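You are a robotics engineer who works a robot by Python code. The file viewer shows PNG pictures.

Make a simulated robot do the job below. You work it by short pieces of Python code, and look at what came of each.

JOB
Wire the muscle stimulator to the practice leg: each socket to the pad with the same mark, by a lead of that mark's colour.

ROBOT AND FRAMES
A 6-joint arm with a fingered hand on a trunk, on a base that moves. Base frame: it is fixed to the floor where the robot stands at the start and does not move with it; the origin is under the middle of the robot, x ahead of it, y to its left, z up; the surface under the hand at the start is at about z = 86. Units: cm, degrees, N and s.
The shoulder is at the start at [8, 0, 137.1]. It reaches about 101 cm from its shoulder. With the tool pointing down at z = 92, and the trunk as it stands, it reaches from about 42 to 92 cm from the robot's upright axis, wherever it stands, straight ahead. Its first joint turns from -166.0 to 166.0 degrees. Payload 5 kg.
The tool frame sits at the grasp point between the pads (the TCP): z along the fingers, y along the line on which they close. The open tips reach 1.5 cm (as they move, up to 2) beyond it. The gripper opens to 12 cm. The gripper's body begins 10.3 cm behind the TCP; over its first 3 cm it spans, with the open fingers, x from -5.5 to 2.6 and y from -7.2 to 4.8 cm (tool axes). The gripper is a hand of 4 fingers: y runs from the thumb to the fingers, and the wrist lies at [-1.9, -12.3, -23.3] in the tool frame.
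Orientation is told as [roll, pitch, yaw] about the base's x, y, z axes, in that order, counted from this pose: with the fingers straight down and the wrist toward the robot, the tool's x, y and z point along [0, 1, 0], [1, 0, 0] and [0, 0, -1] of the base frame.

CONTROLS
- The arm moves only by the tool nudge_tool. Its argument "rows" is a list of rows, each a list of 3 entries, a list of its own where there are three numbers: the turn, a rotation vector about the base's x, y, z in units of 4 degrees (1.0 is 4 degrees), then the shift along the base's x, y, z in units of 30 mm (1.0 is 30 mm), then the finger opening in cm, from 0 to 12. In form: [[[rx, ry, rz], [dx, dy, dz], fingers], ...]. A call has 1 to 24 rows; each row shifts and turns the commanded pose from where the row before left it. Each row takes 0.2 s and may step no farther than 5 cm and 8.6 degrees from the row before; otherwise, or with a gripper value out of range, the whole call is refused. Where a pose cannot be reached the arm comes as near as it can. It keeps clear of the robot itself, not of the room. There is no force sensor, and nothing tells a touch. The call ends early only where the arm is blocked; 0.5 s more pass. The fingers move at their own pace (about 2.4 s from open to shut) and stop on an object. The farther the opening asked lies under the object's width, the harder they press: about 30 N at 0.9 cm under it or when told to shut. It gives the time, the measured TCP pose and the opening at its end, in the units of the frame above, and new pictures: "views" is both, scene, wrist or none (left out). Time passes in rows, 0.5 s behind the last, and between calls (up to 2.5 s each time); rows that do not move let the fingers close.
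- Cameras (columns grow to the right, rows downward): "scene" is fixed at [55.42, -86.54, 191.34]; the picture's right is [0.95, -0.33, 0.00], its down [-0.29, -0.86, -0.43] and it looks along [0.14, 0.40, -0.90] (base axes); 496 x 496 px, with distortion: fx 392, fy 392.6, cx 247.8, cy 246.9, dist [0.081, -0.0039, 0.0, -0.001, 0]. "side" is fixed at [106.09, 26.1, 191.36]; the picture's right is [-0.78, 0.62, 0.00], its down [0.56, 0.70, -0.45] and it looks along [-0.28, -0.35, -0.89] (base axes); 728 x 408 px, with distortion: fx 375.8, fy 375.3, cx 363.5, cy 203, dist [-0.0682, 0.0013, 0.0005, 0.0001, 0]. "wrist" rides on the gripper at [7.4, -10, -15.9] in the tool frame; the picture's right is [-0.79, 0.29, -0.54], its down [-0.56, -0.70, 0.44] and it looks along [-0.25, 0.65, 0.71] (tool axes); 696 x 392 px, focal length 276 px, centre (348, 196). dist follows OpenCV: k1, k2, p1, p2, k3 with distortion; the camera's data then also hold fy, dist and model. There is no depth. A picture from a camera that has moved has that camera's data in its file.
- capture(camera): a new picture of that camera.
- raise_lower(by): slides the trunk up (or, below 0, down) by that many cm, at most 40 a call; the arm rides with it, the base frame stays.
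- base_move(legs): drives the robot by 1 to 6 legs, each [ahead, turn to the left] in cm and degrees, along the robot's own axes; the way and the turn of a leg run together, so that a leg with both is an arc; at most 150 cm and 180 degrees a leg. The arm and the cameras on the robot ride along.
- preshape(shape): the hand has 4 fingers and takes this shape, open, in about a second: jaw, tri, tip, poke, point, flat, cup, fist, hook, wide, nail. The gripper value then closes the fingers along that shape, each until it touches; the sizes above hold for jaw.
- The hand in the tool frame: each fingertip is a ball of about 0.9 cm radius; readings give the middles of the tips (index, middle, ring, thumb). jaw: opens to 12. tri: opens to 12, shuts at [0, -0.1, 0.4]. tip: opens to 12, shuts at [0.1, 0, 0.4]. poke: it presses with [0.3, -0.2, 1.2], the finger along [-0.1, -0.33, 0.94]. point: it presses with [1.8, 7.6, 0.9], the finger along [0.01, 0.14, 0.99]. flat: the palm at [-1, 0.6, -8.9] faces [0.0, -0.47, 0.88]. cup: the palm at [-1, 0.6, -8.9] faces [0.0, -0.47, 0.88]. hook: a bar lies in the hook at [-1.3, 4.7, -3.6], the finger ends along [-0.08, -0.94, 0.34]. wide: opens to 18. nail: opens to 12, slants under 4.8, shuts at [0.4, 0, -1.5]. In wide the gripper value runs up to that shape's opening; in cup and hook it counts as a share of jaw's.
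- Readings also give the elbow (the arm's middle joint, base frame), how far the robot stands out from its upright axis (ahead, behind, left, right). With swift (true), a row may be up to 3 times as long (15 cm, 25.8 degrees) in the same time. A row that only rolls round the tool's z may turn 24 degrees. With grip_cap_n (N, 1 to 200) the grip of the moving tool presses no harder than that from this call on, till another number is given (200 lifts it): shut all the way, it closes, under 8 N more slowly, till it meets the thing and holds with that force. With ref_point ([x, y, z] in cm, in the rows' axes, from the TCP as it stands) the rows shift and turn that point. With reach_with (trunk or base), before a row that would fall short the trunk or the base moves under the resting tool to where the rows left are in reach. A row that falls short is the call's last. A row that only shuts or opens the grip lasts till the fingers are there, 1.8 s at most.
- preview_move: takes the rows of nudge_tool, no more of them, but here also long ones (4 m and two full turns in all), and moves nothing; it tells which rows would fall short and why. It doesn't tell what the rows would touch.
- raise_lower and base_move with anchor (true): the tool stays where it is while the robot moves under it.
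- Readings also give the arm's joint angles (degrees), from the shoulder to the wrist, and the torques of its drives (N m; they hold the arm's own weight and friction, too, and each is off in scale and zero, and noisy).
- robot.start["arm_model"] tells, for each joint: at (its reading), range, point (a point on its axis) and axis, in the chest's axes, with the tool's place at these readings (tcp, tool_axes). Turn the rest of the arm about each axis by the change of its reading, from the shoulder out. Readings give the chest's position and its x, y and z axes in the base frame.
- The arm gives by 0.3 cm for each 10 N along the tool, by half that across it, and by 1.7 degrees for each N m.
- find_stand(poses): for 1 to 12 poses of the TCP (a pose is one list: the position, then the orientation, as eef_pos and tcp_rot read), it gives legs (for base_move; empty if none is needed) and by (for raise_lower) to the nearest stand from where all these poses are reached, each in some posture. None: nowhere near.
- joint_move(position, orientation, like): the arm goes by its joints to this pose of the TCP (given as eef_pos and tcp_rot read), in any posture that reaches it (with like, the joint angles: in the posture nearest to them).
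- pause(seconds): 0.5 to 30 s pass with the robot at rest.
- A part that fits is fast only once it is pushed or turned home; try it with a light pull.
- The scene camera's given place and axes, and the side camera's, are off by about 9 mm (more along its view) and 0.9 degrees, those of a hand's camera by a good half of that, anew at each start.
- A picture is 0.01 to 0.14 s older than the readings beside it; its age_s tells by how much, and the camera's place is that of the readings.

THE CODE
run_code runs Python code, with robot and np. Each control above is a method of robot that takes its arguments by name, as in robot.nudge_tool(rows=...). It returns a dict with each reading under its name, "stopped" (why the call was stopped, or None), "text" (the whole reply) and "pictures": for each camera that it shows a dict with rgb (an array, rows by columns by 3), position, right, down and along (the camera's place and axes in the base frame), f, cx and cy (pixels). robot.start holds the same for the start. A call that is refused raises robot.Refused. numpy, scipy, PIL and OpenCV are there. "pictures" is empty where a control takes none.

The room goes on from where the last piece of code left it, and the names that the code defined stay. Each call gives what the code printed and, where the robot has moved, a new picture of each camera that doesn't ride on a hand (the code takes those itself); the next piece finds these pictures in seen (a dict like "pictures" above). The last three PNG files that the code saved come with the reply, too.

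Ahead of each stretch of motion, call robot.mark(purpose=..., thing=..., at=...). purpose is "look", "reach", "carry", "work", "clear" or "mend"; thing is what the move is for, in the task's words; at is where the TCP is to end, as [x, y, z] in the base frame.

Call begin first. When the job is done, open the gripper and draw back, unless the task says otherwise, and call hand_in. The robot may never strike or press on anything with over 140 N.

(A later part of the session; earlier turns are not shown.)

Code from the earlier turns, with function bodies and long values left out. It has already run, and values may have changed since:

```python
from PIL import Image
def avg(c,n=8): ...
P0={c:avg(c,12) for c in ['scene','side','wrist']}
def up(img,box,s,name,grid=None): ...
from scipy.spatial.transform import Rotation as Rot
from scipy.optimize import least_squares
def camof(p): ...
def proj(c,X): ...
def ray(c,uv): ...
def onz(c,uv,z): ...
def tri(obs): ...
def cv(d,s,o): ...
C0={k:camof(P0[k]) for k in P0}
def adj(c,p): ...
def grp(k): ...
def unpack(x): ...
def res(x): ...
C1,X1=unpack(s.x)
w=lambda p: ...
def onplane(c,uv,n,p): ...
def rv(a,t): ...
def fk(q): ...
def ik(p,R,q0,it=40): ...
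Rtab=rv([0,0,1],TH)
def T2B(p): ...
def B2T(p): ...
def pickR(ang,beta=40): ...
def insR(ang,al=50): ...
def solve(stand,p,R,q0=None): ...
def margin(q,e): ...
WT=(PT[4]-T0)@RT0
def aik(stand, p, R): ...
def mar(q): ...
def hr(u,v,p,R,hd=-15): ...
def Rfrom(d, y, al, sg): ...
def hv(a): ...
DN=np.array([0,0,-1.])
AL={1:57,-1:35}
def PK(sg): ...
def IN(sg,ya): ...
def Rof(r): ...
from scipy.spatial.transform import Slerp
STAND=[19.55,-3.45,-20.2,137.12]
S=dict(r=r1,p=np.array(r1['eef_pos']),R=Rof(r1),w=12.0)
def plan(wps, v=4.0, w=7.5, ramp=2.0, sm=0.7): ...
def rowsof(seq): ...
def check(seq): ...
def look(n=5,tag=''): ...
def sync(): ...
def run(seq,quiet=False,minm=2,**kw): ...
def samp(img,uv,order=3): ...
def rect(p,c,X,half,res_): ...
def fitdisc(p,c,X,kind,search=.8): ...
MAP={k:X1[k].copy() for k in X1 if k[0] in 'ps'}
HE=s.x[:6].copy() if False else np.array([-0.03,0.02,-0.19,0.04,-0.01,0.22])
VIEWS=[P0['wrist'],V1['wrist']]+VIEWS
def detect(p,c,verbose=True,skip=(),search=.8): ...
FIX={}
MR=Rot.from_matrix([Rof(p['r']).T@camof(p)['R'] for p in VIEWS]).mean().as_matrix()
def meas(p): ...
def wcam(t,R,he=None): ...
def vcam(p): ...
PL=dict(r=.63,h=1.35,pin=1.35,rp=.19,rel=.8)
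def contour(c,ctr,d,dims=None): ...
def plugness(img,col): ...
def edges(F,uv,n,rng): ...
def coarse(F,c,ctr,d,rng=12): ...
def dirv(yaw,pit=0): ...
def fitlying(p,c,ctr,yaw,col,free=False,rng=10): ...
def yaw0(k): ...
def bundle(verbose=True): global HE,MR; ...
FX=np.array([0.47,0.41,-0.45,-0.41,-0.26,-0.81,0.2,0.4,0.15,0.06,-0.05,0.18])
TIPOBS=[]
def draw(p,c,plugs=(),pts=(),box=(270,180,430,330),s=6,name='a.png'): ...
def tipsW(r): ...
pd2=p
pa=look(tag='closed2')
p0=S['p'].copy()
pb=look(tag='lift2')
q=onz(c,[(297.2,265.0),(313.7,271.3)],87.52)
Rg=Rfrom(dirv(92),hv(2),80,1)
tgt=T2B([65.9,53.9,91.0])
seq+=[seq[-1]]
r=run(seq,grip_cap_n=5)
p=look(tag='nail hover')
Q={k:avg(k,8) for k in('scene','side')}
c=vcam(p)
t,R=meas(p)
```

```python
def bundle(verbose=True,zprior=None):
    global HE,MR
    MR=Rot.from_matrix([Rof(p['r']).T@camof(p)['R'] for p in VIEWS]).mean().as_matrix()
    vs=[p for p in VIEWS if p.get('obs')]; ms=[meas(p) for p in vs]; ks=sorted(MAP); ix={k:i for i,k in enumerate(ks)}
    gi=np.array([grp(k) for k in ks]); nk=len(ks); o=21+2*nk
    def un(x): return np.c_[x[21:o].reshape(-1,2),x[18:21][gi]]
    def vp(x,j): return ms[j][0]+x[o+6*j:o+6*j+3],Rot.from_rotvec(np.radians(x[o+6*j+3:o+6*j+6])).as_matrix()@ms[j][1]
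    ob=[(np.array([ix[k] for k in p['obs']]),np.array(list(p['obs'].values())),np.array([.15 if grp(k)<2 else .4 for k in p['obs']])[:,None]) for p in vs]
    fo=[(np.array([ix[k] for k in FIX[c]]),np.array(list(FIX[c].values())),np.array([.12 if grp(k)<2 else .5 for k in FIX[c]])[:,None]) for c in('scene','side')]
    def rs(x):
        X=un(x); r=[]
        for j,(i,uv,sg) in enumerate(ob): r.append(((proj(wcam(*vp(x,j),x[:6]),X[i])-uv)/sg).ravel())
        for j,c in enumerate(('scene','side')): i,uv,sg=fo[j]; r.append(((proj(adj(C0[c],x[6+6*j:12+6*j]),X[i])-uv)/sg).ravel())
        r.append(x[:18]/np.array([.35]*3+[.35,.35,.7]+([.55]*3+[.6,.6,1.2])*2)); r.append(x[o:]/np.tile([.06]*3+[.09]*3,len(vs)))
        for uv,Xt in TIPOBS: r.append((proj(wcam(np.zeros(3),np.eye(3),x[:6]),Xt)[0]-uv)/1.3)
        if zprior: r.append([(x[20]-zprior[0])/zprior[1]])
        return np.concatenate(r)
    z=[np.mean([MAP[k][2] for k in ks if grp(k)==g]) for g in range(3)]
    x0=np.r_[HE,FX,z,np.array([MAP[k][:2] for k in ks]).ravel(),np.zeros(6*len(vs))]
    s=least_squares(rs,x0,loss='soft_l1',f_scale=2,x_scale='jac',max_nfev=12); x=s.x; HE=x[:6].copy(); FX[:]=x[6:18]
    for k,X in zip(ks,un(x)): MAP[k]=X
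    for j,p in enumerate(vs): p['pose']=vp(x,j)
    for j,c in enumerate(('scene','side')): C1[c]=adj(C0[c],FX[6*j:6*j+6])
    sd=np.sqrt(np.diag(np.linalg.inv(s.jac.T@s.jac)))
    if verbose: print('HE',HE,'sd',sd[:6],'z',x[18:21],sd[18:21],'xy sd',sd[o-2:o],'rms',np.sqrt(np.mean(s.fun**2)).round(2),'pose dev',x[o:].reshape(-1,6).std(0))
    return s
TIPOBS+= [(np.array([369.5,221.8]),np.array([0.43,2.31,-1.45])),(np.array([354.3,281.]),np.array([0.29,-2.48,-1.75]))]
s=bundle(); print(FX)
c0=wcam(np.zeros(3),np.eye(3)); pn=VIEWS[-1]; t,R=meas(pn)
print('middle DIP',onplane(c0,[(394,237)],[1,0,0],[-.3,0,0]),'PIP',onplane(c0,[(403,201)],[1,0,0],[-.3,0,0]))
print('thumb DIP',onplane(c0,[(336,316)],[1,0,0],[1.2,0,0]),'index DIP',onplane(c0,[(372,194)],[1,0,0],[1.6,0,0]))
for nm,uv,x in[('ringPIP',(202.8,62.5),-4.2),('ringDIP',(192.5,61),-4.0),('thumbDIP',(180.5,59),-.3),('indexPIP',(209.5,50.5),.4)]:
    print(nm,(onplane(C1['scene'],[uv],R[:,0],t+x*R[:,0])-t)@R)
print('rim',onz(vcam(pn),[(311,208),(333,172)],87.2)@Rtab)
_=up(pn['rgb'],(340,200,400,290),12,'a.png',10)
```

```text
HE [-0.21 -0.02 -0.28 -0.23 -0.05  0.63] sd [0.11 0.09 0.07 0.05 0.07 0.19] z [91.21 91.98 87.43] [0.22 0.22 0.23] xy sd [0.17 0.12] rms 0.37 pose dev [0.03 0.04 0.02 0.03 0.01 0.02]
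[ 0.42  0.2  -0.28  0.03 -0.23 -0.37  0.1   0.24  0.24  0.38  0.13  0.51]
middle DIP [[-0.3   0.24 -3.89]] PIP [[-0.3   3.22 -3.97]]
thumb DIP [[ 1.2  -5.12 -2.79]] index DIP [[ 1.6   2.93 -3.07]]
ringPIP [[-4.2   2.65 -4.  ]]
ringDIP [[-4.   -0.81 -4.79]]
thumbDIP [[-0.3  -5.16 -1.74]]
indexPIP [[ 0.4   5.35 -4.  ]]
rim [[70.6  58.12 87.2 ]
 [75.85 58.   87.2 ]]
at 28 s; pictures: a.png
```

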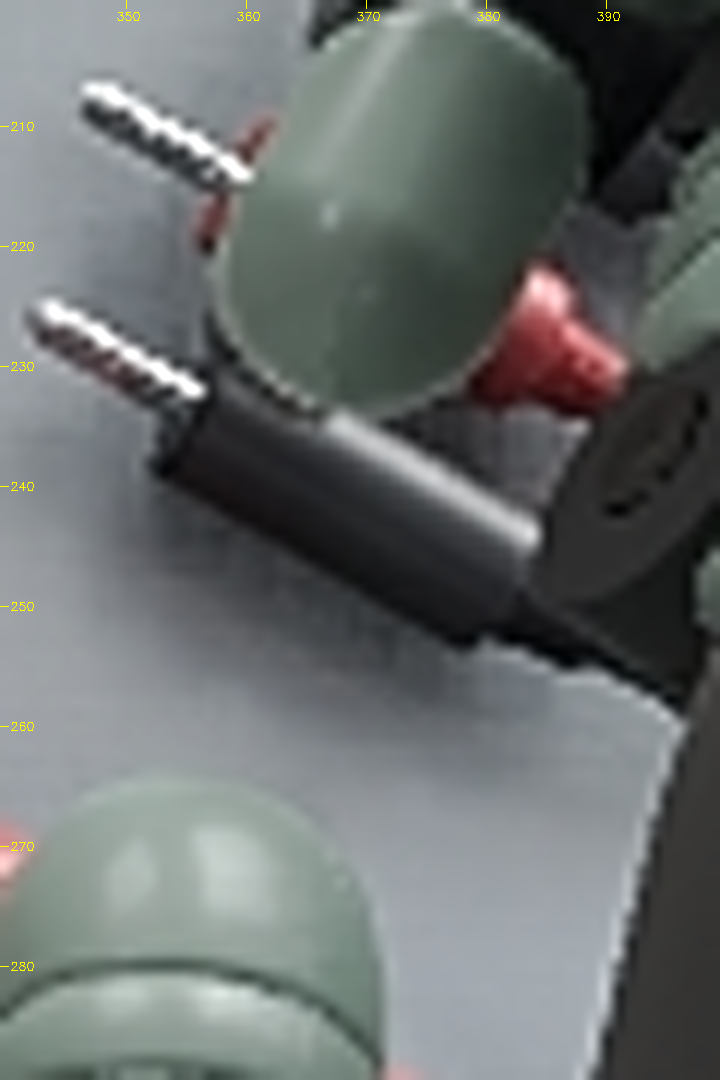

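```python
c=vcam(pn); ZP=MAP['L1f'][2]
q=onz(c,[(295.6,258.0),(311.8,264.8)],ZP); print(B2T(q))
f=fitlying(pn,c,q[1]-1.35*dirv(93),93,'red',False,0); print(B2T(f['c']),f['yaw'],f['n'],f['rms'])
AL[1]=72
Rg=Rfrom(dirv(f['yaw']),hv(f['yaw']-90),AL[1],1)
PIN=np.array([0.38,-0.08,-1.6])
g=f['c']+.2*dirv(f['yaw']); g[2]=87.55
tgt=g-Rg@PIN
seq=plan([(tgt+[0,0,1.5],Rg,2.0),(tgt,Rg,2.0,.5)],v=1.5,w=3,ramp=2); seq=[(a,b,2.0) for a,b,w in seq]; print(check(seq),B2T(tgt))
r=run(seq,grip_cap_n=5); print(r['joint torques'],r['fingertips']); print(tipsW(r))
p=look(tag='nail down'); c=vcam(p); t,R=meas(p)
_=draw(p,c,[(f['c'],dirv(f['yaw']))],[t+R@S['r']['fingertips'][i] for i in(0,3)],(290,180,430,330),6)
```

```text
[[65.61 57.24 87.43]
 [65.75 55.89 87.43]]
[65.88 54.53 87.43] 95.608356793751 29 0.08623249649411963
(7, 'margin', np.float64(28.7), 'min|q6|', 73, 'maxstep', 4) [65.93 54.87 85.91]
t 30.0 tab [66.   54.99 86.07] err [0.07 0.12 0.16] [ 0.62 -0.14 -0.11] w 2.13 tips [0.44, 1.87, -1.56] [0.4, -1.99, -1.73] trunk 137.22
[0.09, 13.19, 0.96, 9.28, -1.08, 0.51, -0.1] [[0.44, 1.87, -1.56], [-1.07, -0.45, -5.54], [-3.27, -0.81, -6.62], [0.4, -1.99, -1.73]]
[[67.86 55.08 87.7 ]
 [64.03 54.62 87.83]]
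at 31 s; pictures: scene, side, a.png
```

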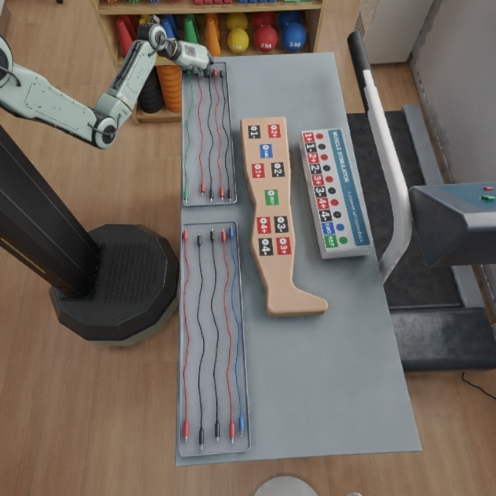

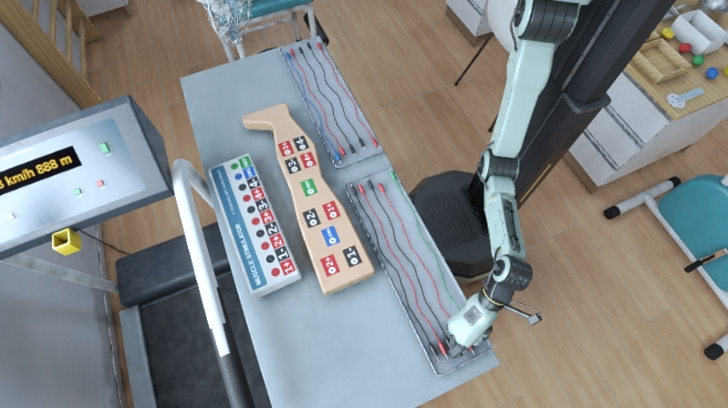

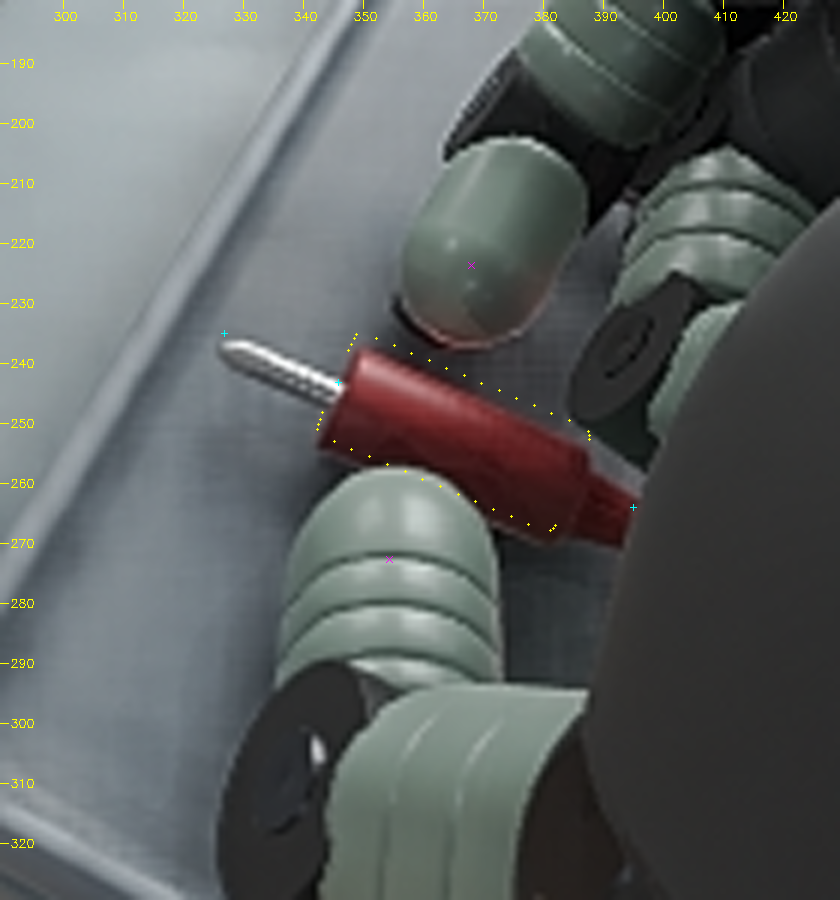

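```python
pd3=p
p0=S['p']+[0,0,-.08]
r=run([(p0,S['R'],2.0),(p0,S['R'],0)],grip_cap_n=5); print(r['joint torques'],r['fingertips'],tipsW(r))
pa=look(tag='closed3')
Image.fromarray(np.hstack([up(x['rgb'],(310,200,420,300),6,None,10) for x in(pd3,pa)])).save('a.png')
```

```text
t 33.0 tab [66.08 54.99 85.9 ] err [0.15 0.12 0.07] [ 0.43 -0.26 -0.01] w 0.61 tips [0.48, 1.1, -1.38] [0.32, -1.57, -1.66] trunk 137.22
[0.07, 14.46, 1.04, 10.82, -0.87, 0.71, -0.09] [[0.48, 1.1, -1.38], [-1.14, -0.57, -6.24], [-3.24, -0.83, -7.03], [0.32, -1.57, -1.66]] [[67.17 55.11 87.37]
 [64.53 54.61 87.57]]
at 33 s; pictures: scene, side, a.png
```

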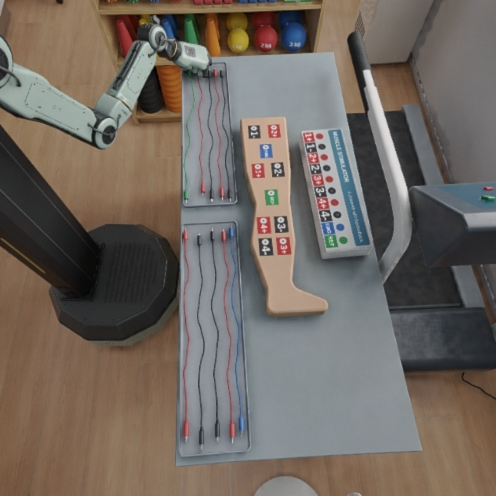

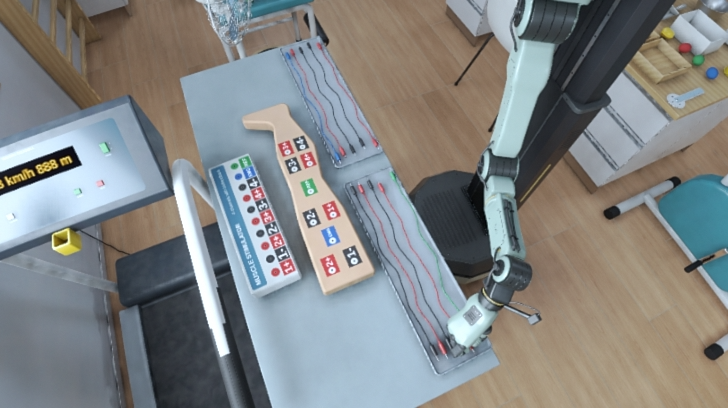

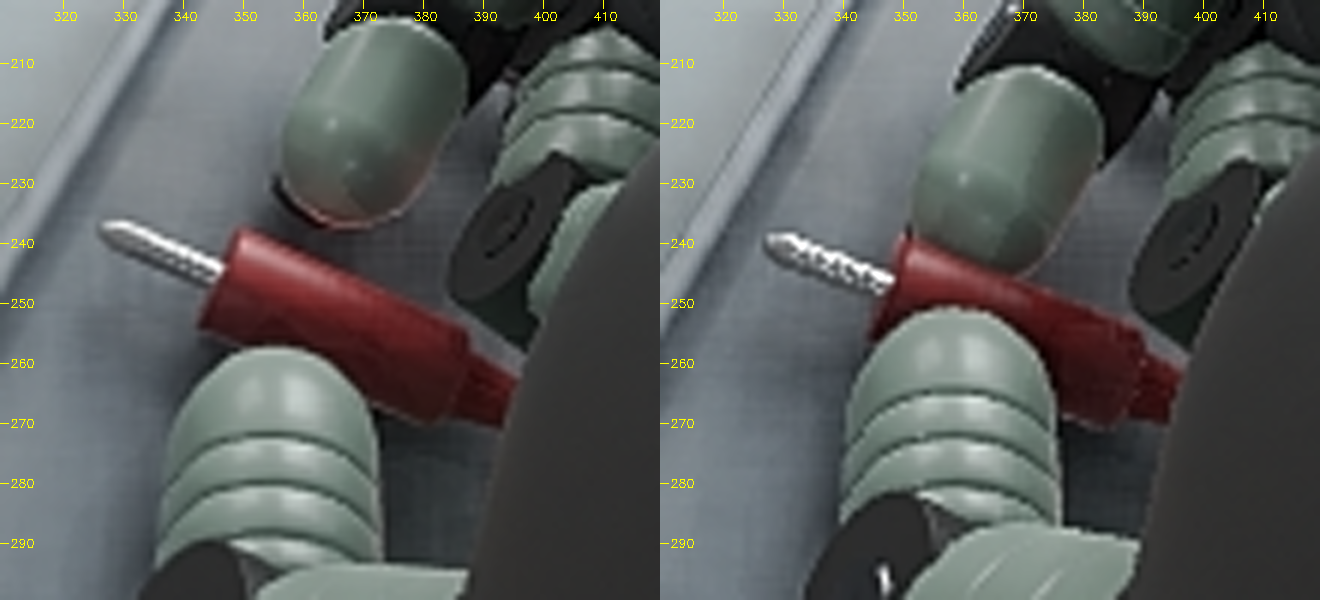

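```python
robot.mark(purpose='carry',thing='red plug to pad 2+',at=(MAP['p2+']+[0,0,1.8]).tolist())
p0=S['p'].copy()
r=run([(p0+T2B([0,-.12*i*i/4,.8*i]),S['R'],0) for i in(.6,1.5,2.5,3.5,4.5,5.3)]); print(r['joint torques'],r['fingertips'],tipsW(r))
pb=look(tag='lift3')
Image.fromarray(np.hstack([up(x['rgb'],(310,200,420,300),6,None,10) for x in(pa,pb)])).save('a.png')
```

```text
t 34.7 tab [65.91 54.08 90.19] err [-0.02  0.05  0.12] [ 0.42 -0.16  0.09] w 0.55 tips [0.48, 1.1, -1.38] [0.32, -1.57, -1.66] trunk 137.21
[0.24, 15.22, 1.13, 10.72, -0.83, 0.95, -0.09] [[0.48, 1.1, -1.38], [-1.14, -0.57, -6.24], [-3.32, -0.73, -7.21], [0.32, -1.57, -1.66]] [[67.   54.21 91.65]
 [64.36 53.71 91.86]]
at 35 s; pictures: scene, side, a.png
```

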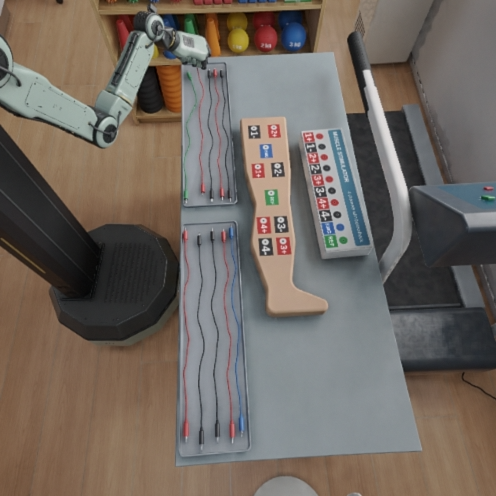

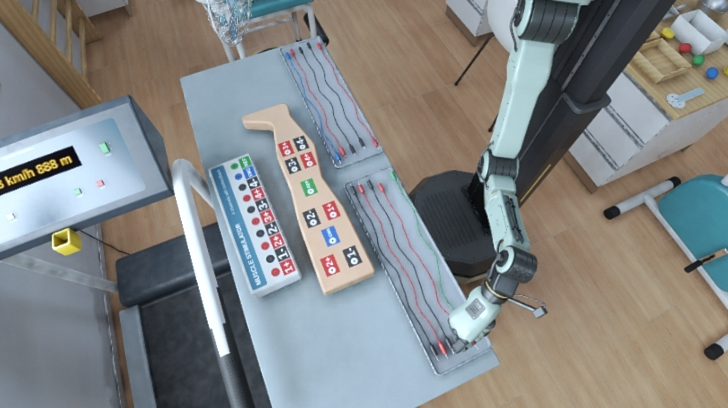

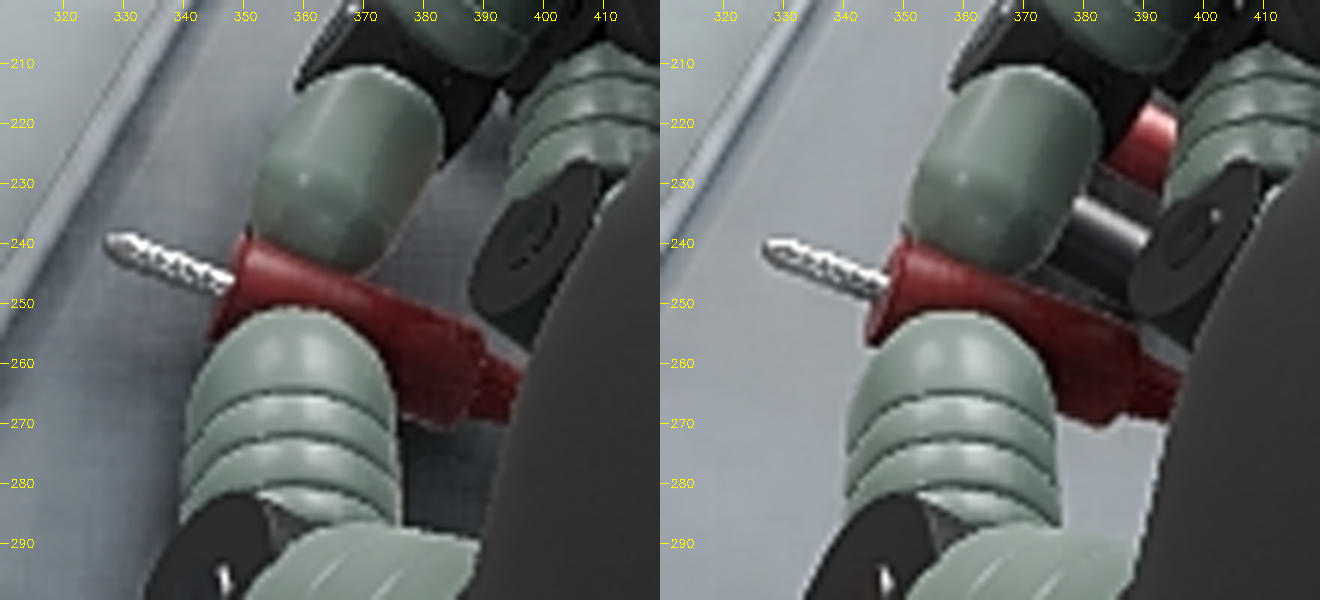

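```python
p0=S['p'].copy()
r=run([(p0+T2B([.3*i,-.4*i,.5*i]),S['R'],0) for i in(.5,1.3,2.2,3)],grip_cap_n=12); print(r['joint torques'],r['fingertips'])
pc=look(tag='firm3')
Image.fromarray(np.hstack([up(x['rgb'],(320,220,405,285),8,None,10) for x in(pb,pc)])).save('a.png')
sc=avg('side',6); sn=avg('scene',6)
Image.fromarray(np.hstack([up(P0['side']['rgb'],(335,160,410,220),8,None,10),up(sc['rgb'],(335,160,410,220),8,None,10)])).save('b.png')
```

```text
t 36.0 tab [66.77 52.92 91.6 ] err [-0.06  0.1   0.03] [ 0.53 -0.25  0.09] w 0.44 tips [0.63, 1.01, -1.39] [0.32, -1.57, -1.66] trunk 137.21
[0.16, 14.98, 1.21, 10.69, -0.78, 0.88, -0.08] [[0.63, 1.01, -1.39], [-1.15, -0.28, -6.79], [-3.29, -0.72, -7.58], [0.32, -1.57, -1.66]]
at 36 s; pictures: scene, side, a.png, b.png
```

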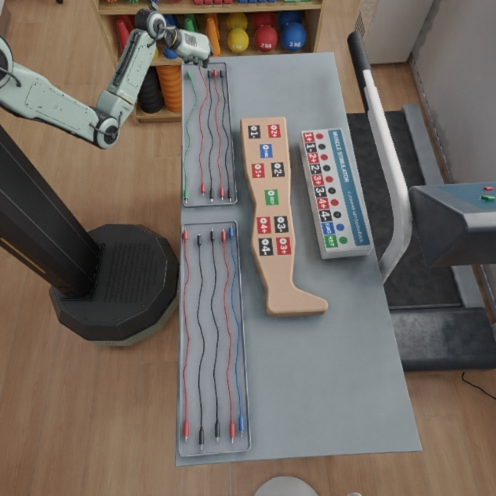

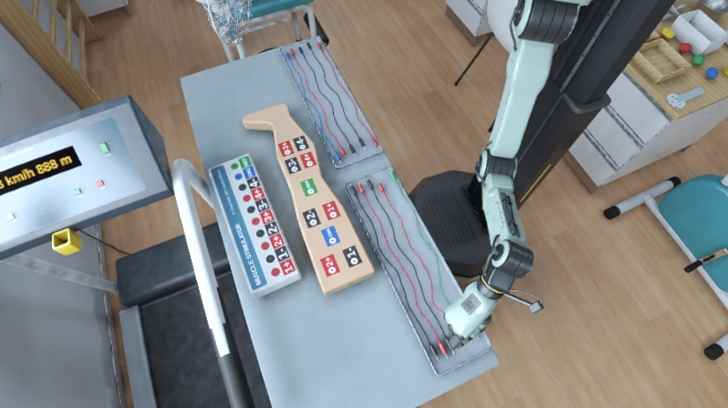

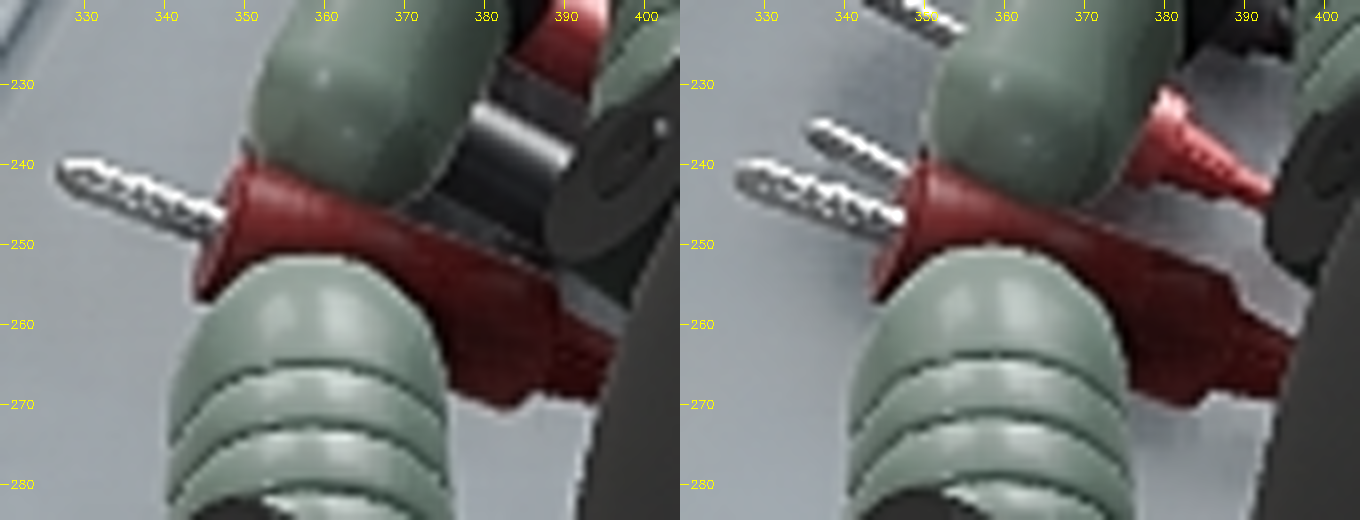

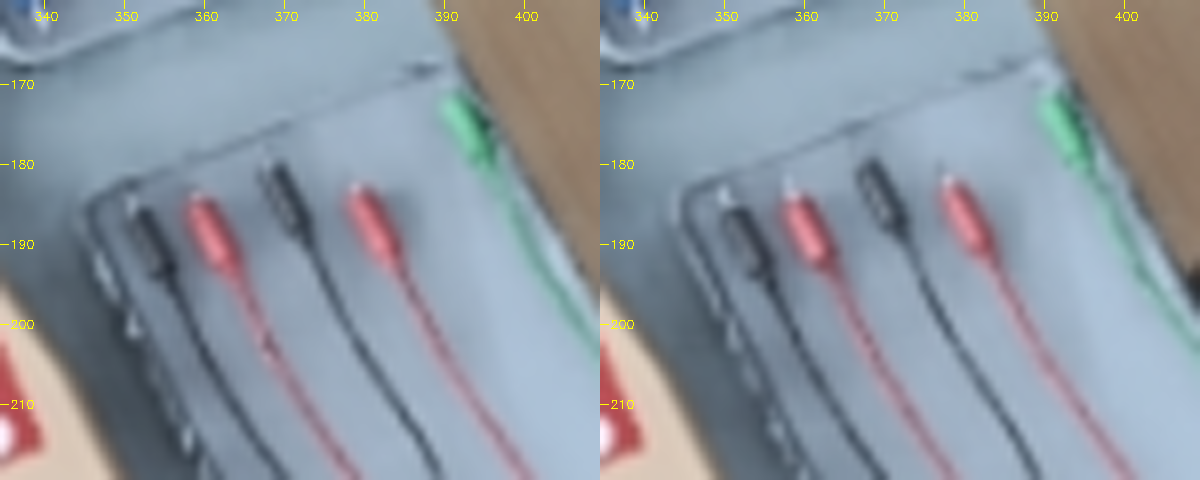

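```python
TIPOBS+= [(np.array([364.0,233.]),np.array([0.52,1.07,-1.38])),(np.array([358.,266.5]),np.array([0.32,-1.57,-1.66]))]
s=bundle(zprior=(87.0,.1)); print(FX); ZP=MAP['L1f'][2]
c0=wcam(np.zeros(3),np.eye(3)); print([ (proj(c0,X)[0]-uv).round(1) for uv,X in TIPOBS])
for p in(pd3,pd2,pb):
    try:
        f=fitlying(p,vcam(p),MAP['L4f'],93,'red',True,8); print(p['tag'],f['dims'],f['n'])
    except Exception as e: print(e)
def dt(al,ya): return np.array([np.sin(np.radians(al))*np.cos(np.radians(ya)),np.sin(np.radians(ya)),np.cos(np.radians(al))*np.cos(np.radians(ya))])
PL.update(r=.59,h=1.37,pin=1.38)
def fithand(p,col,tip,base,al0,ya0=0,yc=-.26,sal=4,sya=3,mask=None,extra=(),verbose=True):
    c0=wcam(np.zeros(3),np.eye(3)); F=plugness(p['f32'],col)
    b=onplane(c0,[base],[0,1,0],[0,yc,0])[0]; x=np.r_[b-PL['h']*dt(al0,ya0),al0,ya0]
    if mask is None: mask=lambda uv:(np.hypot(uv[:,0]-358,np.minimum(uv[:,1]-267,0))>20)&(uv[:,0]<392)
    for it,rg in enumerate((0,2.5,1.5,1.5)):
        uv,n=contour(c0,x[:3],dt(*x[3:]))
        if rg: e,ok=edges(F,uv,n,rg); ok&=mask(uv)
        else: e,ok=uv,np.zeros(len(uv),bool)
        def rs(y):
            d=dt(*y[3:]); u=contour(c0,y[:3],d)[0]; pin=y[:3]+d*((np.array([.4,0,-1.5])-y[:3])@d)
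            ax=proj(c0,np.array([y[:3]+d*(PL['h']+PL['pin']),y[:3]+d*PL['h']]))
            return np.r_[((u-e)*n).sum(1)[ok]/.35,(ax[0]-tip)/.4,(ax[1]-base)/.6,(pin[1]-yc)/.06,(y[3]-al0)/sal,(y[4]-ya0)/sya]
        s=least_squares(rs,x,loss='soft_l1'); x=s.x
    d=dt(*x[3:]); sd=np.sqrt(np.diag(np.linalg.inv(s.jac.T@s.jac)))
    out=dict(c=x[:3],d=d,al=x[3],ya=x[4],tip=x[:3]+d*(PL['h']+PL['pin']))
    if verbose: print('in hand',x,'sd',sd,'tip',out['tip'],'n',ok.sum(),'res',s.fun[-7:])
    return out
H=fithand(pc,'red',(326.6,241.0),(347.0,247.3),75,0)
H0=fithand(pa,'red',(326.8,239.3),(347.8,247.3),72,0,sal=2)
_=draw(pc,c0,[(H['c'],H['d'])],[],(320,220,405,285),10)
```

```text
HE [-0.21 -0.03 -0.27 -0.27 -0.01  0.7 ] sd [0.11 0.09 0.07 0.05 0.06 0.14] z [91.09 91.86 87.27] [0.15 0.16 0.16] xy sd [0.13 0.1 ] rms 0.4 pose dev [0.04 0.04 0.01 0.03 0.01 0.02]
[ 0.41  0.21 -0.27  0.03 -0.2  -0.36  0.08  0.22  0.27  0.39  0.17  0.53]
[array([ 1.2, -0.8]), array([2.6, 2. ]), array([-0.2, -2.6]), array([ 0. , -0.4]), array([-0.8, -0.3]), array([-0.7,  0.7])]
nail down [0.59 1.35] 28
down2 L4f [0.59 1.37] 29
numpy/_core/fromnumeric.py:3860: RuntimeWarning: Mean of empty slice.
  return _methods._mean(a, axis=axis, dtype=dtype,
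numpy/_core/_methods.py:144: RuntimeWarning: invalid value encountered in scalar divide
  ret = ret.dtype.type(ret / rcount)
lift3 [0.6  1.35] 0
in hand [-0.28 -0.18 -1.17 74.48 -5.05] sd [0.03 0.04 0.06 2.22 1.35] tip [ 2.36 -0.42 -0.44] n 21 res [ 0.43 -0.29 -0.77  1.42  0.5  -0.13 -1.68]
in hand [-0.2  -0.28 -1.41 71.48 -1.88] sd [0.04 0.05 0.07 1.75 1.12] tip [ 2.4  -0.37 -0.54] n 20 res [ 1.12  0.21 -1.16 -0.19 -0.64 -0.26 -0.63]
at 36 s; pictures: a.png
```

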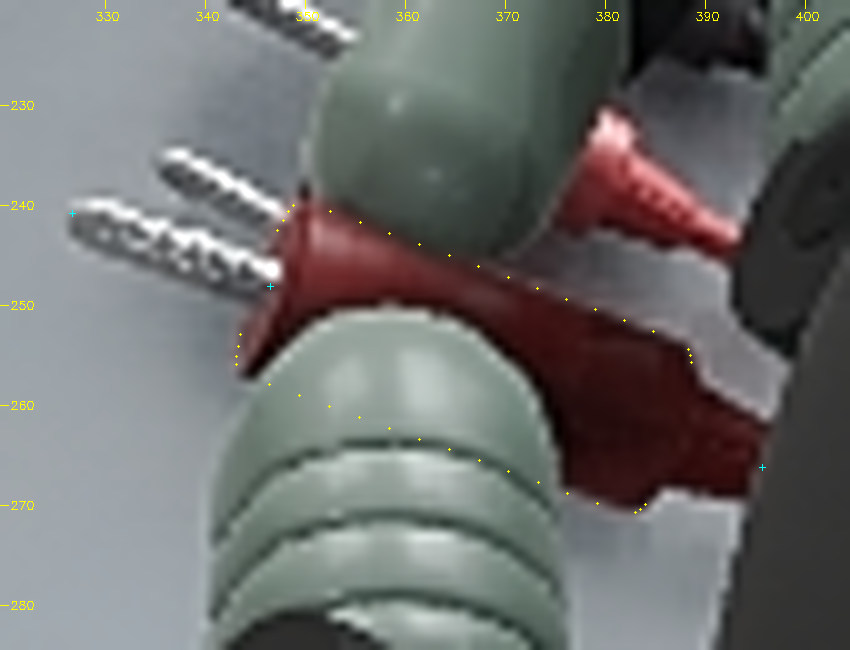

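```python
def Rins(d,ya,D=DN):
    y=np.array([0,1.,0]); y=y-d*(y@d); y/=np.linalg.norm(y); Y=hv(ya); Y=Y-D*(Y@D); Y/=np.linalg.norm(Y)
    return np.c_[D,Y,np.cross(D,Y)]@np.c_[d,y,np.cross(d,y)].T
def inspose(H,X,ya,h): R=Rins(H['d'],ya); return X+[0,0,h]-R@H['tip'],R
def parts(t,R):
    return {k:B2T(t+R@np.array(v)).round(1).tolist() for k,v in dict(cam=(7.8,-11,-17),wrist=WT,flange=(-1.9,-8,-17.7),idxMCP=(1.5,3.2,-8.5),thumbMCP=(1.2,-5,-9),thumbDIP=(.4,-4.3,-2.2),idxPIP=(.8,4.6,-4)).items()}
for ya in(0,15,30,45):
    t,R=inspose(H,MAP['p2+'],ya,-1.38); q=aik(STAND,t,R); print(ya,q.round(),parts(t,R))
YA=15
t,R=inspose(H,MAP['p2+'],YA,4.5)
sl=Slerp([0,1],Rot.from_matrix([S['R'],R]))
seq=plan([(T2B([71,46,98]),sl(.2).as_matrix(),0),(T2B([83,30,103]),sl(.7).as_matrix(),0),(t,R,0,.8)],v=3,w=6.5); print(check(seq)); print([parts(a,b)['cam'] for a,b,w in seq][::3])
r=run(seq)
p=look(tag='hov p2+'); c=vcam(p); o=detect(p,c)
_=draw(p,c,[],[MAP[k] for k in MAP if k[0] in'ps'],(200,120,480,392),4)
```

```text
Traceback (most recent call last):
  File "code30", line 9, in <module>
    t,R=inspose(H,MAP['p2+'],ya,-1.38); q=aik(STAND,t,R); print(ya,q.round(),parts(t,R))
                                                                   ^^^^^^^
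AttributeError: 'NoneType' object has no attribute 'round'
at 36 s; pictures: none, as the robot has not moved
```

```python
for k in['p2+','p1-','p3+','s1+','s2-','s4-','sREF']:
    for ya in(-15,0,15,30,45,60,75,90,105):
        t,R=inspose(H,MAP[k],ya,-1.38); q=aik(STAND,t,R); pa_=parts(t,R)
        print(k,ya,None if q is None else q.round(),pa_['cam'],pa_['wrist'])
print(parts(t,R))
```

```text
p2+ -15 None [85.5, 41.6, 88.0] [84.2, 45.6, 98.9]
p2+ 0 None [80.7, 39.5, 88.0] [78.4, 43.0, 98.9]
p2+ 15 [-45.  34.  52. -82. -75.  16.] [76.5, 36.2, 88.0] [73.4, 39.0, 98.9]
p2+ 30 [-43.  22.  71. -78. -60.   5.] [73.4, 32.0, 88.0] [69.7, 33.8, 98.9]
p2+ 45 [-39.  14.  83. -69. -43.  -7.] [71.4, 27.0, 88.0] [67.4, 27.9, 98.9]
p2+ 60 [-33.   9.  90. -47. -26. -30.] [70.8, 21.8, 88.0] [66.7, 21.5, 98.9]
p2+ 75 [-25.   6.  93.  13. -19. -89.] [71.6, 16.5, 88.0] [67.7, 15.2, 98.9]
p2+ 90 [ -16.    8.   92.   57.  -33. -133.] [73.7, 11.6, 88.0] [70.3, 9.4, 98.9]
p2+ 105 [  -9.   12.   85.   72.  -52. -149.] [77.0, 7.5, 88.0] [74.3, 4.4, 98.9]
p1- -15 None [78.9, 41.7, 88.0] [77.6, 45.6, 98.9]
p1- 0 [-49.  37.  46. -80. -94.  21.] [74.1, 39.6, 88.0] [71.8, 43.0, 98.9]
p1- 15 [-49.  25.  67. -80. -81.  10.] [69.9, 36.3, 88.0] [66.8, 39.0, 98.9]
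p1- 30 [-48.  15.  82. -77. -66.   2.] [66.8, 32.0, 88.0] [63.1, 33.9, 98.9]
p1- 45 [-44.   6.  93. -69. -49.  -8.] [64.8, 27.1, 88.0] [60.8, 27.9, 98.9]
p1- 60 [-38.   0. 100. -51. -31. -26.] [64.2, 21.8, 88.0] [60.1, 21.6, 98.9]
p1- 75 [-28.  -2. 103.   2. -20. -78.] [65.0, 16.5, 88.0] [61.1, 15.3, 98.9]
p1- 90 [ -18.   -2.  102.   53.  -32. -129.] [67.1, 11.7, 88.0] [63.7, 9.4, 98.9]
p1- 105 [ -10.    3.   97.   70.  -52. -146.] [70.4, 7.5, 88.0] [67.7, 4.4, 98.9]
p3+ -15 [ -8.  26.  65. -80. -69.   9.] [84.2, -0.3, 88.0] [82.9, 3.6, 98.9]
p3+ 0 [ -5.  16.  80. -74. -53.  -1.] [79.4, -2.4, 88.0] [77.1, 1.0, 98.9]
p3+ 15 [ -0.   9.  89. -61. -36. -16.] [75.2, -5.7, 88.0] [72.1, -3.0, 98.9]
p3+ 30 [  7.   5.  95. -24. -21. -52.] [72.1, -10.0, 88.0] [68.4, -8.1, 98.9]
p3+ 45 [  16.    4.   95.   39.  -24. -115.] [70.1, -14.9, 88.0] [66.1, -14.1, 98.9]
p3+ 60 [  24.    8.   92.   65.  -42. -142.] [69.5, -20.2, 88.0] [65.4, -20.4, 98.9]
p3+ 75 [  30.   14.   84.   75.  -61. -153.] [70.3, -25.4, 88.0] [66.4, -26.7, 98.9]
p3+ 90 [  34.   22.   71.   80.  -79. -161.] [72.4, -30.3, 88.0] [69.0, -32.6, 98.9]
p3+ 105 [  35.   34.   52.   80.  -93. -172.] [75.7, -34.4, 88.0] [73.0, -37.5, 98.9]
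s1+ -15 None [99.8, 36.2, 88.7] [98.5, 40.2, 99.7]
s1+ 0 None [95.0, 34.1, 88.7] [92.7, 37.6, 99.7]
s1+ 15 None [90.8, 30.8, 88.7] [87.7, 33.6, 99.7]
s1+ 30 [-31.  41.  40. -86. -47.  18.] [87.7, 26.6, 88.7] [84.0, 28.4, 99.7]
s1+ 45 [-27.  31.  58. -73. -29.  -1.] [85.7, 21.6, 88.7] [81.7, 22.5, 99.7]
s1+ 60 [-21.  26.  66. -31. -13. -45.] [85.1, 16.4, 88.7] [81.0, 16.1, 99.7]
s1+ 75 [ -14.   25.   67.   51.  -19. -128.] [85.9, 11.1, 88.7] [82.0, 9.8, 99.7]
s1+ 90 [  -8.   29.   62.   74.  -37. -153.] [88.0, 6.2, 88.7] [84.6, 4.0, 99.7]
s1+ 105 [  -3.   37.   48.   83.  -55. -167.] [91.3, 2.1, 88.7] [88.6, -1.0, 99.7]
s2- -15 None [100.3, 23.7, 88.7] [99.0, 27.6, 99.7]
s2- 0 None [95.4, 21.6, 88.7] [93.2, 25.0, 99.7]
s2- 15 [-23.  45.  33. -88. -54.  23.] [91.3, 18.2, 88.7] [88.2, 21.0, 99.7]
s2- 30 [-20.  32.  56. -77. -36.   4.] [88.1, 14.0, 88.7] [84.4, 15.8, 99.7]
s2- 45 [-14.  25.  67. -53. -19. -23.] [86.2, 9.1, 88.7] [82.1, 9.9, 99.7]
s2- 60 [  -8.   23.   71.   25.  -14. -102.] [85.6, 3.8, 88.7] [81.4, 3.5, 99.7]
s2- 75 [  -1.   25.   68.   66.  -30. -144.] [86.4, -1.5, 88.7] [82.4, -2.8, 99.7]
s2- 90 [   4.   31.   58.   79.  -49. -160.] [88.5, -6.3, 88.7] [85.0, -8.6, 99.7]
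s2- 105 [   8.   42.   37.   85.  -66. -174.] [91.8, -10.5, 88.7] [89.0, -13.6, 99.7]
s4- -15 None [100.9, 6.9, 88.7] [99.6, 10.8, 99.7]
s4- 0 None [96.0, 4.8, 88.7] [93.8, 8.2, 99.7]
s4- 15 [ -8.  37.  47. -83. -39.  12.] [91.9, 1.5, 88.7] [88.8, 4.2, 99.7]
s4- 30 [ -3.  29.  61. -64. -21. -11.] [88.7, -2.8, 88.7] [85.0, -0.9, 99.7]
s4- 45 [  3.  26.  66.  10. -11. -86.] [86.8, -7.7, 88.7] [82.7, -6.9, 99.7]
s4- 60 [   9.   27.   64.   65.  -26. -143.] [86.2, -13.0, 88.7] [82.1, -13.2, 99.7]
s4- 75 [  15.   33.   55.   79.  -44. -160.] [87.0, -18.2, 88.7] [83.0, -19.5, 99.7]
s4- 90 [  19.   44.   33.   86.  -62. -176.] [89.1, -23.1, 88.7] [85.6, -25.4, 99.7]
s4- 105 None [92.4, -27.2, 88.7] [89.6, -30.3, 99.7]
sREF -15 None [101.2, -1.5, 88.7] [99.9, 2.4, 99.7]
sREF 0 None [96.4, -3.6, 88.7] [94.1, -0.2, 99.7]
sREF 15 [ -0.  38.  45. -84. -31.  12.] [92.2, -6.9, 88.7] [89.1, -4.2, 99.7]
sREF 30 [  5.  32.  57. -55. -13. -20.] [89.0, -11.2, 88.7] [85.4, -9.3, 99.7]
sREF 45 [  11.   30.   60.   49.  -13. -126.] [87.1, -16.1, 88.7] [83.1, -15.3, 99.7]
sREF 60 [  17.   33.   55.   77.  -32. -156.] [86.5, -21.4, 88.7] [82.4, -21.6, 99.7]
sREF 75 [  22.   41.   39.   86.  -51. -171.] [87.3, -26.6, 88.7] [83.4, -27.9, 99.7]
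sREF 90 None [89.4, -31.5, 88.7] [85.9, -33.8, 99.7]
sREF 105 None [92.7, -35.6, 88.7] [89.9, -38.7, 99.7]
{'cam': [92.7, -35.6, 88.7], 'wrist': [89.9, -38.7, 99.7], 'flange': [94.0, -33.1, 98.5], 'idxMCP': [98.7, -19.7, 93.8], 'thumbMCP': [100.4, -27.8, 93.5], 'thumbDIP': [106.7, -25.3, 92.5], 'idxPIP': [102.7, -17.2, 93.4]}
at 36 s; pictures: none, as the robot has not moved
```

```python
def inspose(H,X,ya,h,dal=0):
    R=Rins(dt(H['al']-dal,H['ya']),ya); return X+[0,0,h]-R@H['tip'],R
YA=27
t,R=inspose(H,MAP['p2+'],YA,6,4.5)
sl=Slerp([0,1],Rot.from_matrix([S['R'],R]))
seq=plan([(T2B([71,46,97]),sl(.2).as_matrix(),0),(T2B([83,30,101]),sl(.7).as_matrix(),0),(t,R,0,.8)],v=3,w=6.5); print(check(seq)); print([parts(a,b)['cam'] for a,b,w in seq][::3])
r=run(seq)
p=look(tag='hov p2+'); c=vcam(p); o=detect(p,c)
_=draw(p,c,[],[MAP[k] for k in MAP if k[0] in'ps'],(200,100,480,392),4)
```

```text
(18, 'margin', np.float64(19.0), 'min|q6|', 67, 'maxstep', 6)
[[55.9, 53.7, 110.5], [57.6, 52.1, 112.8], [60.6, 49.2, 111.6], [64.1, 44.9, 108.3], [68.2, 39.8, 103.6], [72.5, 34.6, 98.3]]
t 40.3 tab [92.08 21.05 99.2 ] err [ 0.17 -0.09  0.01] [0.22 0.17 0.12] w 0.43 tips [0.47, 0.96, -1.48] [0.32, -1.57, -1.66] trunk 137.22
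   p1- [163.34 279.46] [ 0.07 -0.04] r 0.97 n 48 rms 0.004 con 151
   p2+ [235.3 212. ] [ 0.04 -0.03] r 0.97 n 48 rms 0.005 con 153
   p2- [205.11 371.29] [-0.07  0.11] r 0.96 n 48 rms 0.016 con 158
   pEMG [191.82 342.25] [-0.    0.01] r 0.96 n 48 rms 0.004 con 151
   s1+ [289.05 201.38] [-0.18  0.02] r 1.13 n 46 rms 0.033 con 95
   s1- [282.02 229.58] [-0.13  0.06] r 1.15 n 44 rms 0.047 con 108
   s2+ [275.03 255.97] [-0.37  0.16] r 1.15 n 45 rms 0.042 con 92
   s2- [269.05 279.43] [-0.41  0.25] r 1.15 n 45 rms 0.056 con 103
   s3+ [263.59 300.65] [-0.52  0.44] r 1.08 n 42 rms 0.057 con 78
   s4+ [254.08 338.27] [-0.56  0.64] r 1.19 n 43 rms 0.057 con 64
at 40 s; pictures: scene, side, a.png
```

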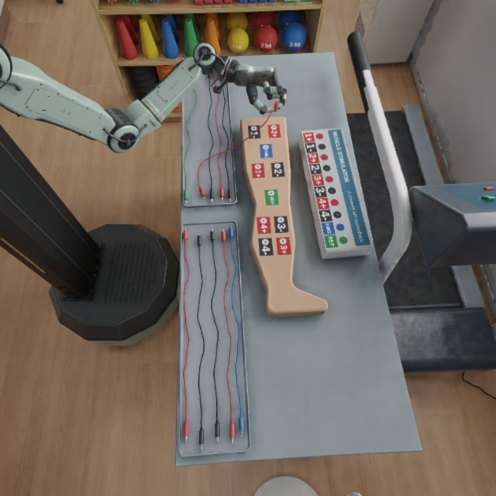

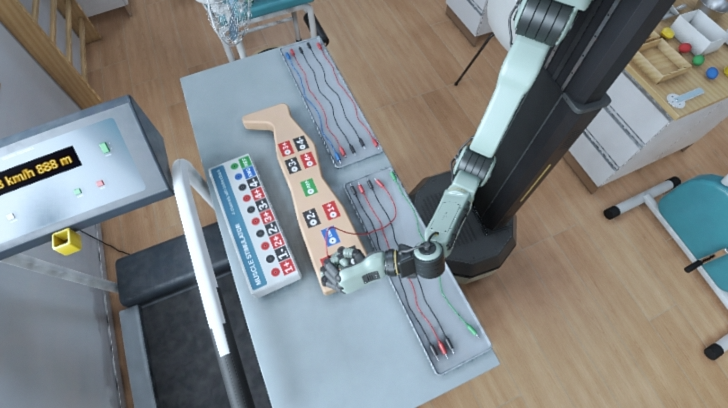

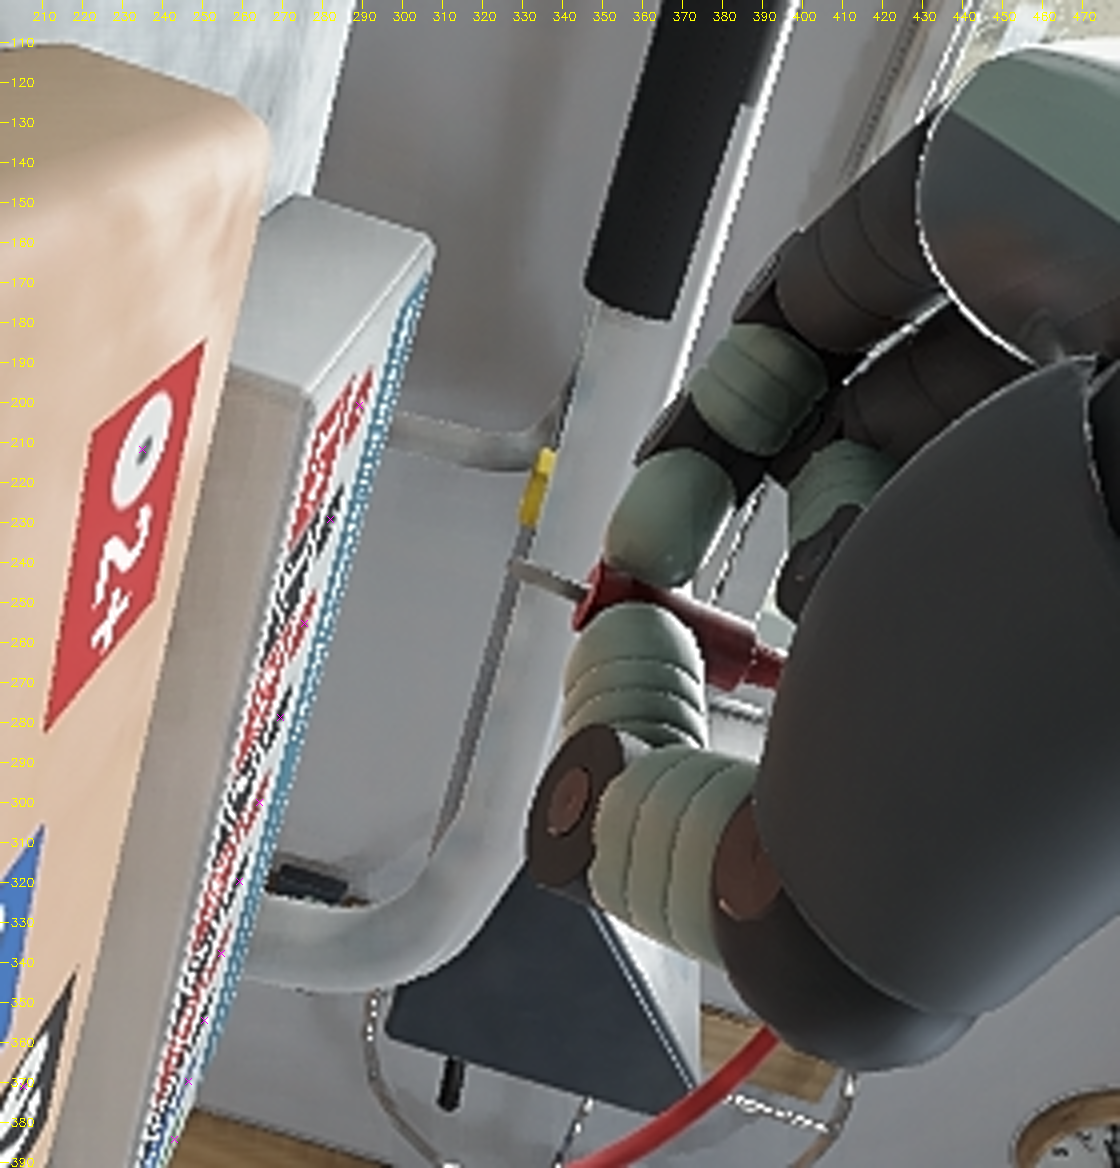

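```python
ph=p; p['obs']={k:v for k,v in o.items() if k in('p1-','p2+','p2-','pEMG','s1+','s1-')}
s=bundle()
Image.fromarray(np.hstack([up(x['rgb'],(320,220,405,285),8,None,10) for x in(pc,ph)])).save('a.png')
sc=avg('side',6); sn=avg('scene',6)
Image.fromarray(np.hstack([up(sn['rgb'],(180,50,310,215),5,None,10),up(sc['rgb'],(310,160,450,325),5,None,10)])).save('b.png')
```

```text
HE [-0.18  0.05 -0.27 -0.28 -0.01  0.69] sd [0.07 0.07 0.05 0.04 0.04 0.07] z [91.11 91.89 87.31] [0.05 0.06 0.08] xy sd [0.09 0.06] rms 0.38 pose dev [0.04 0.04 0.01 0.03 0.02 0.03]
at 40 s; pictures: a.png, b.png
```

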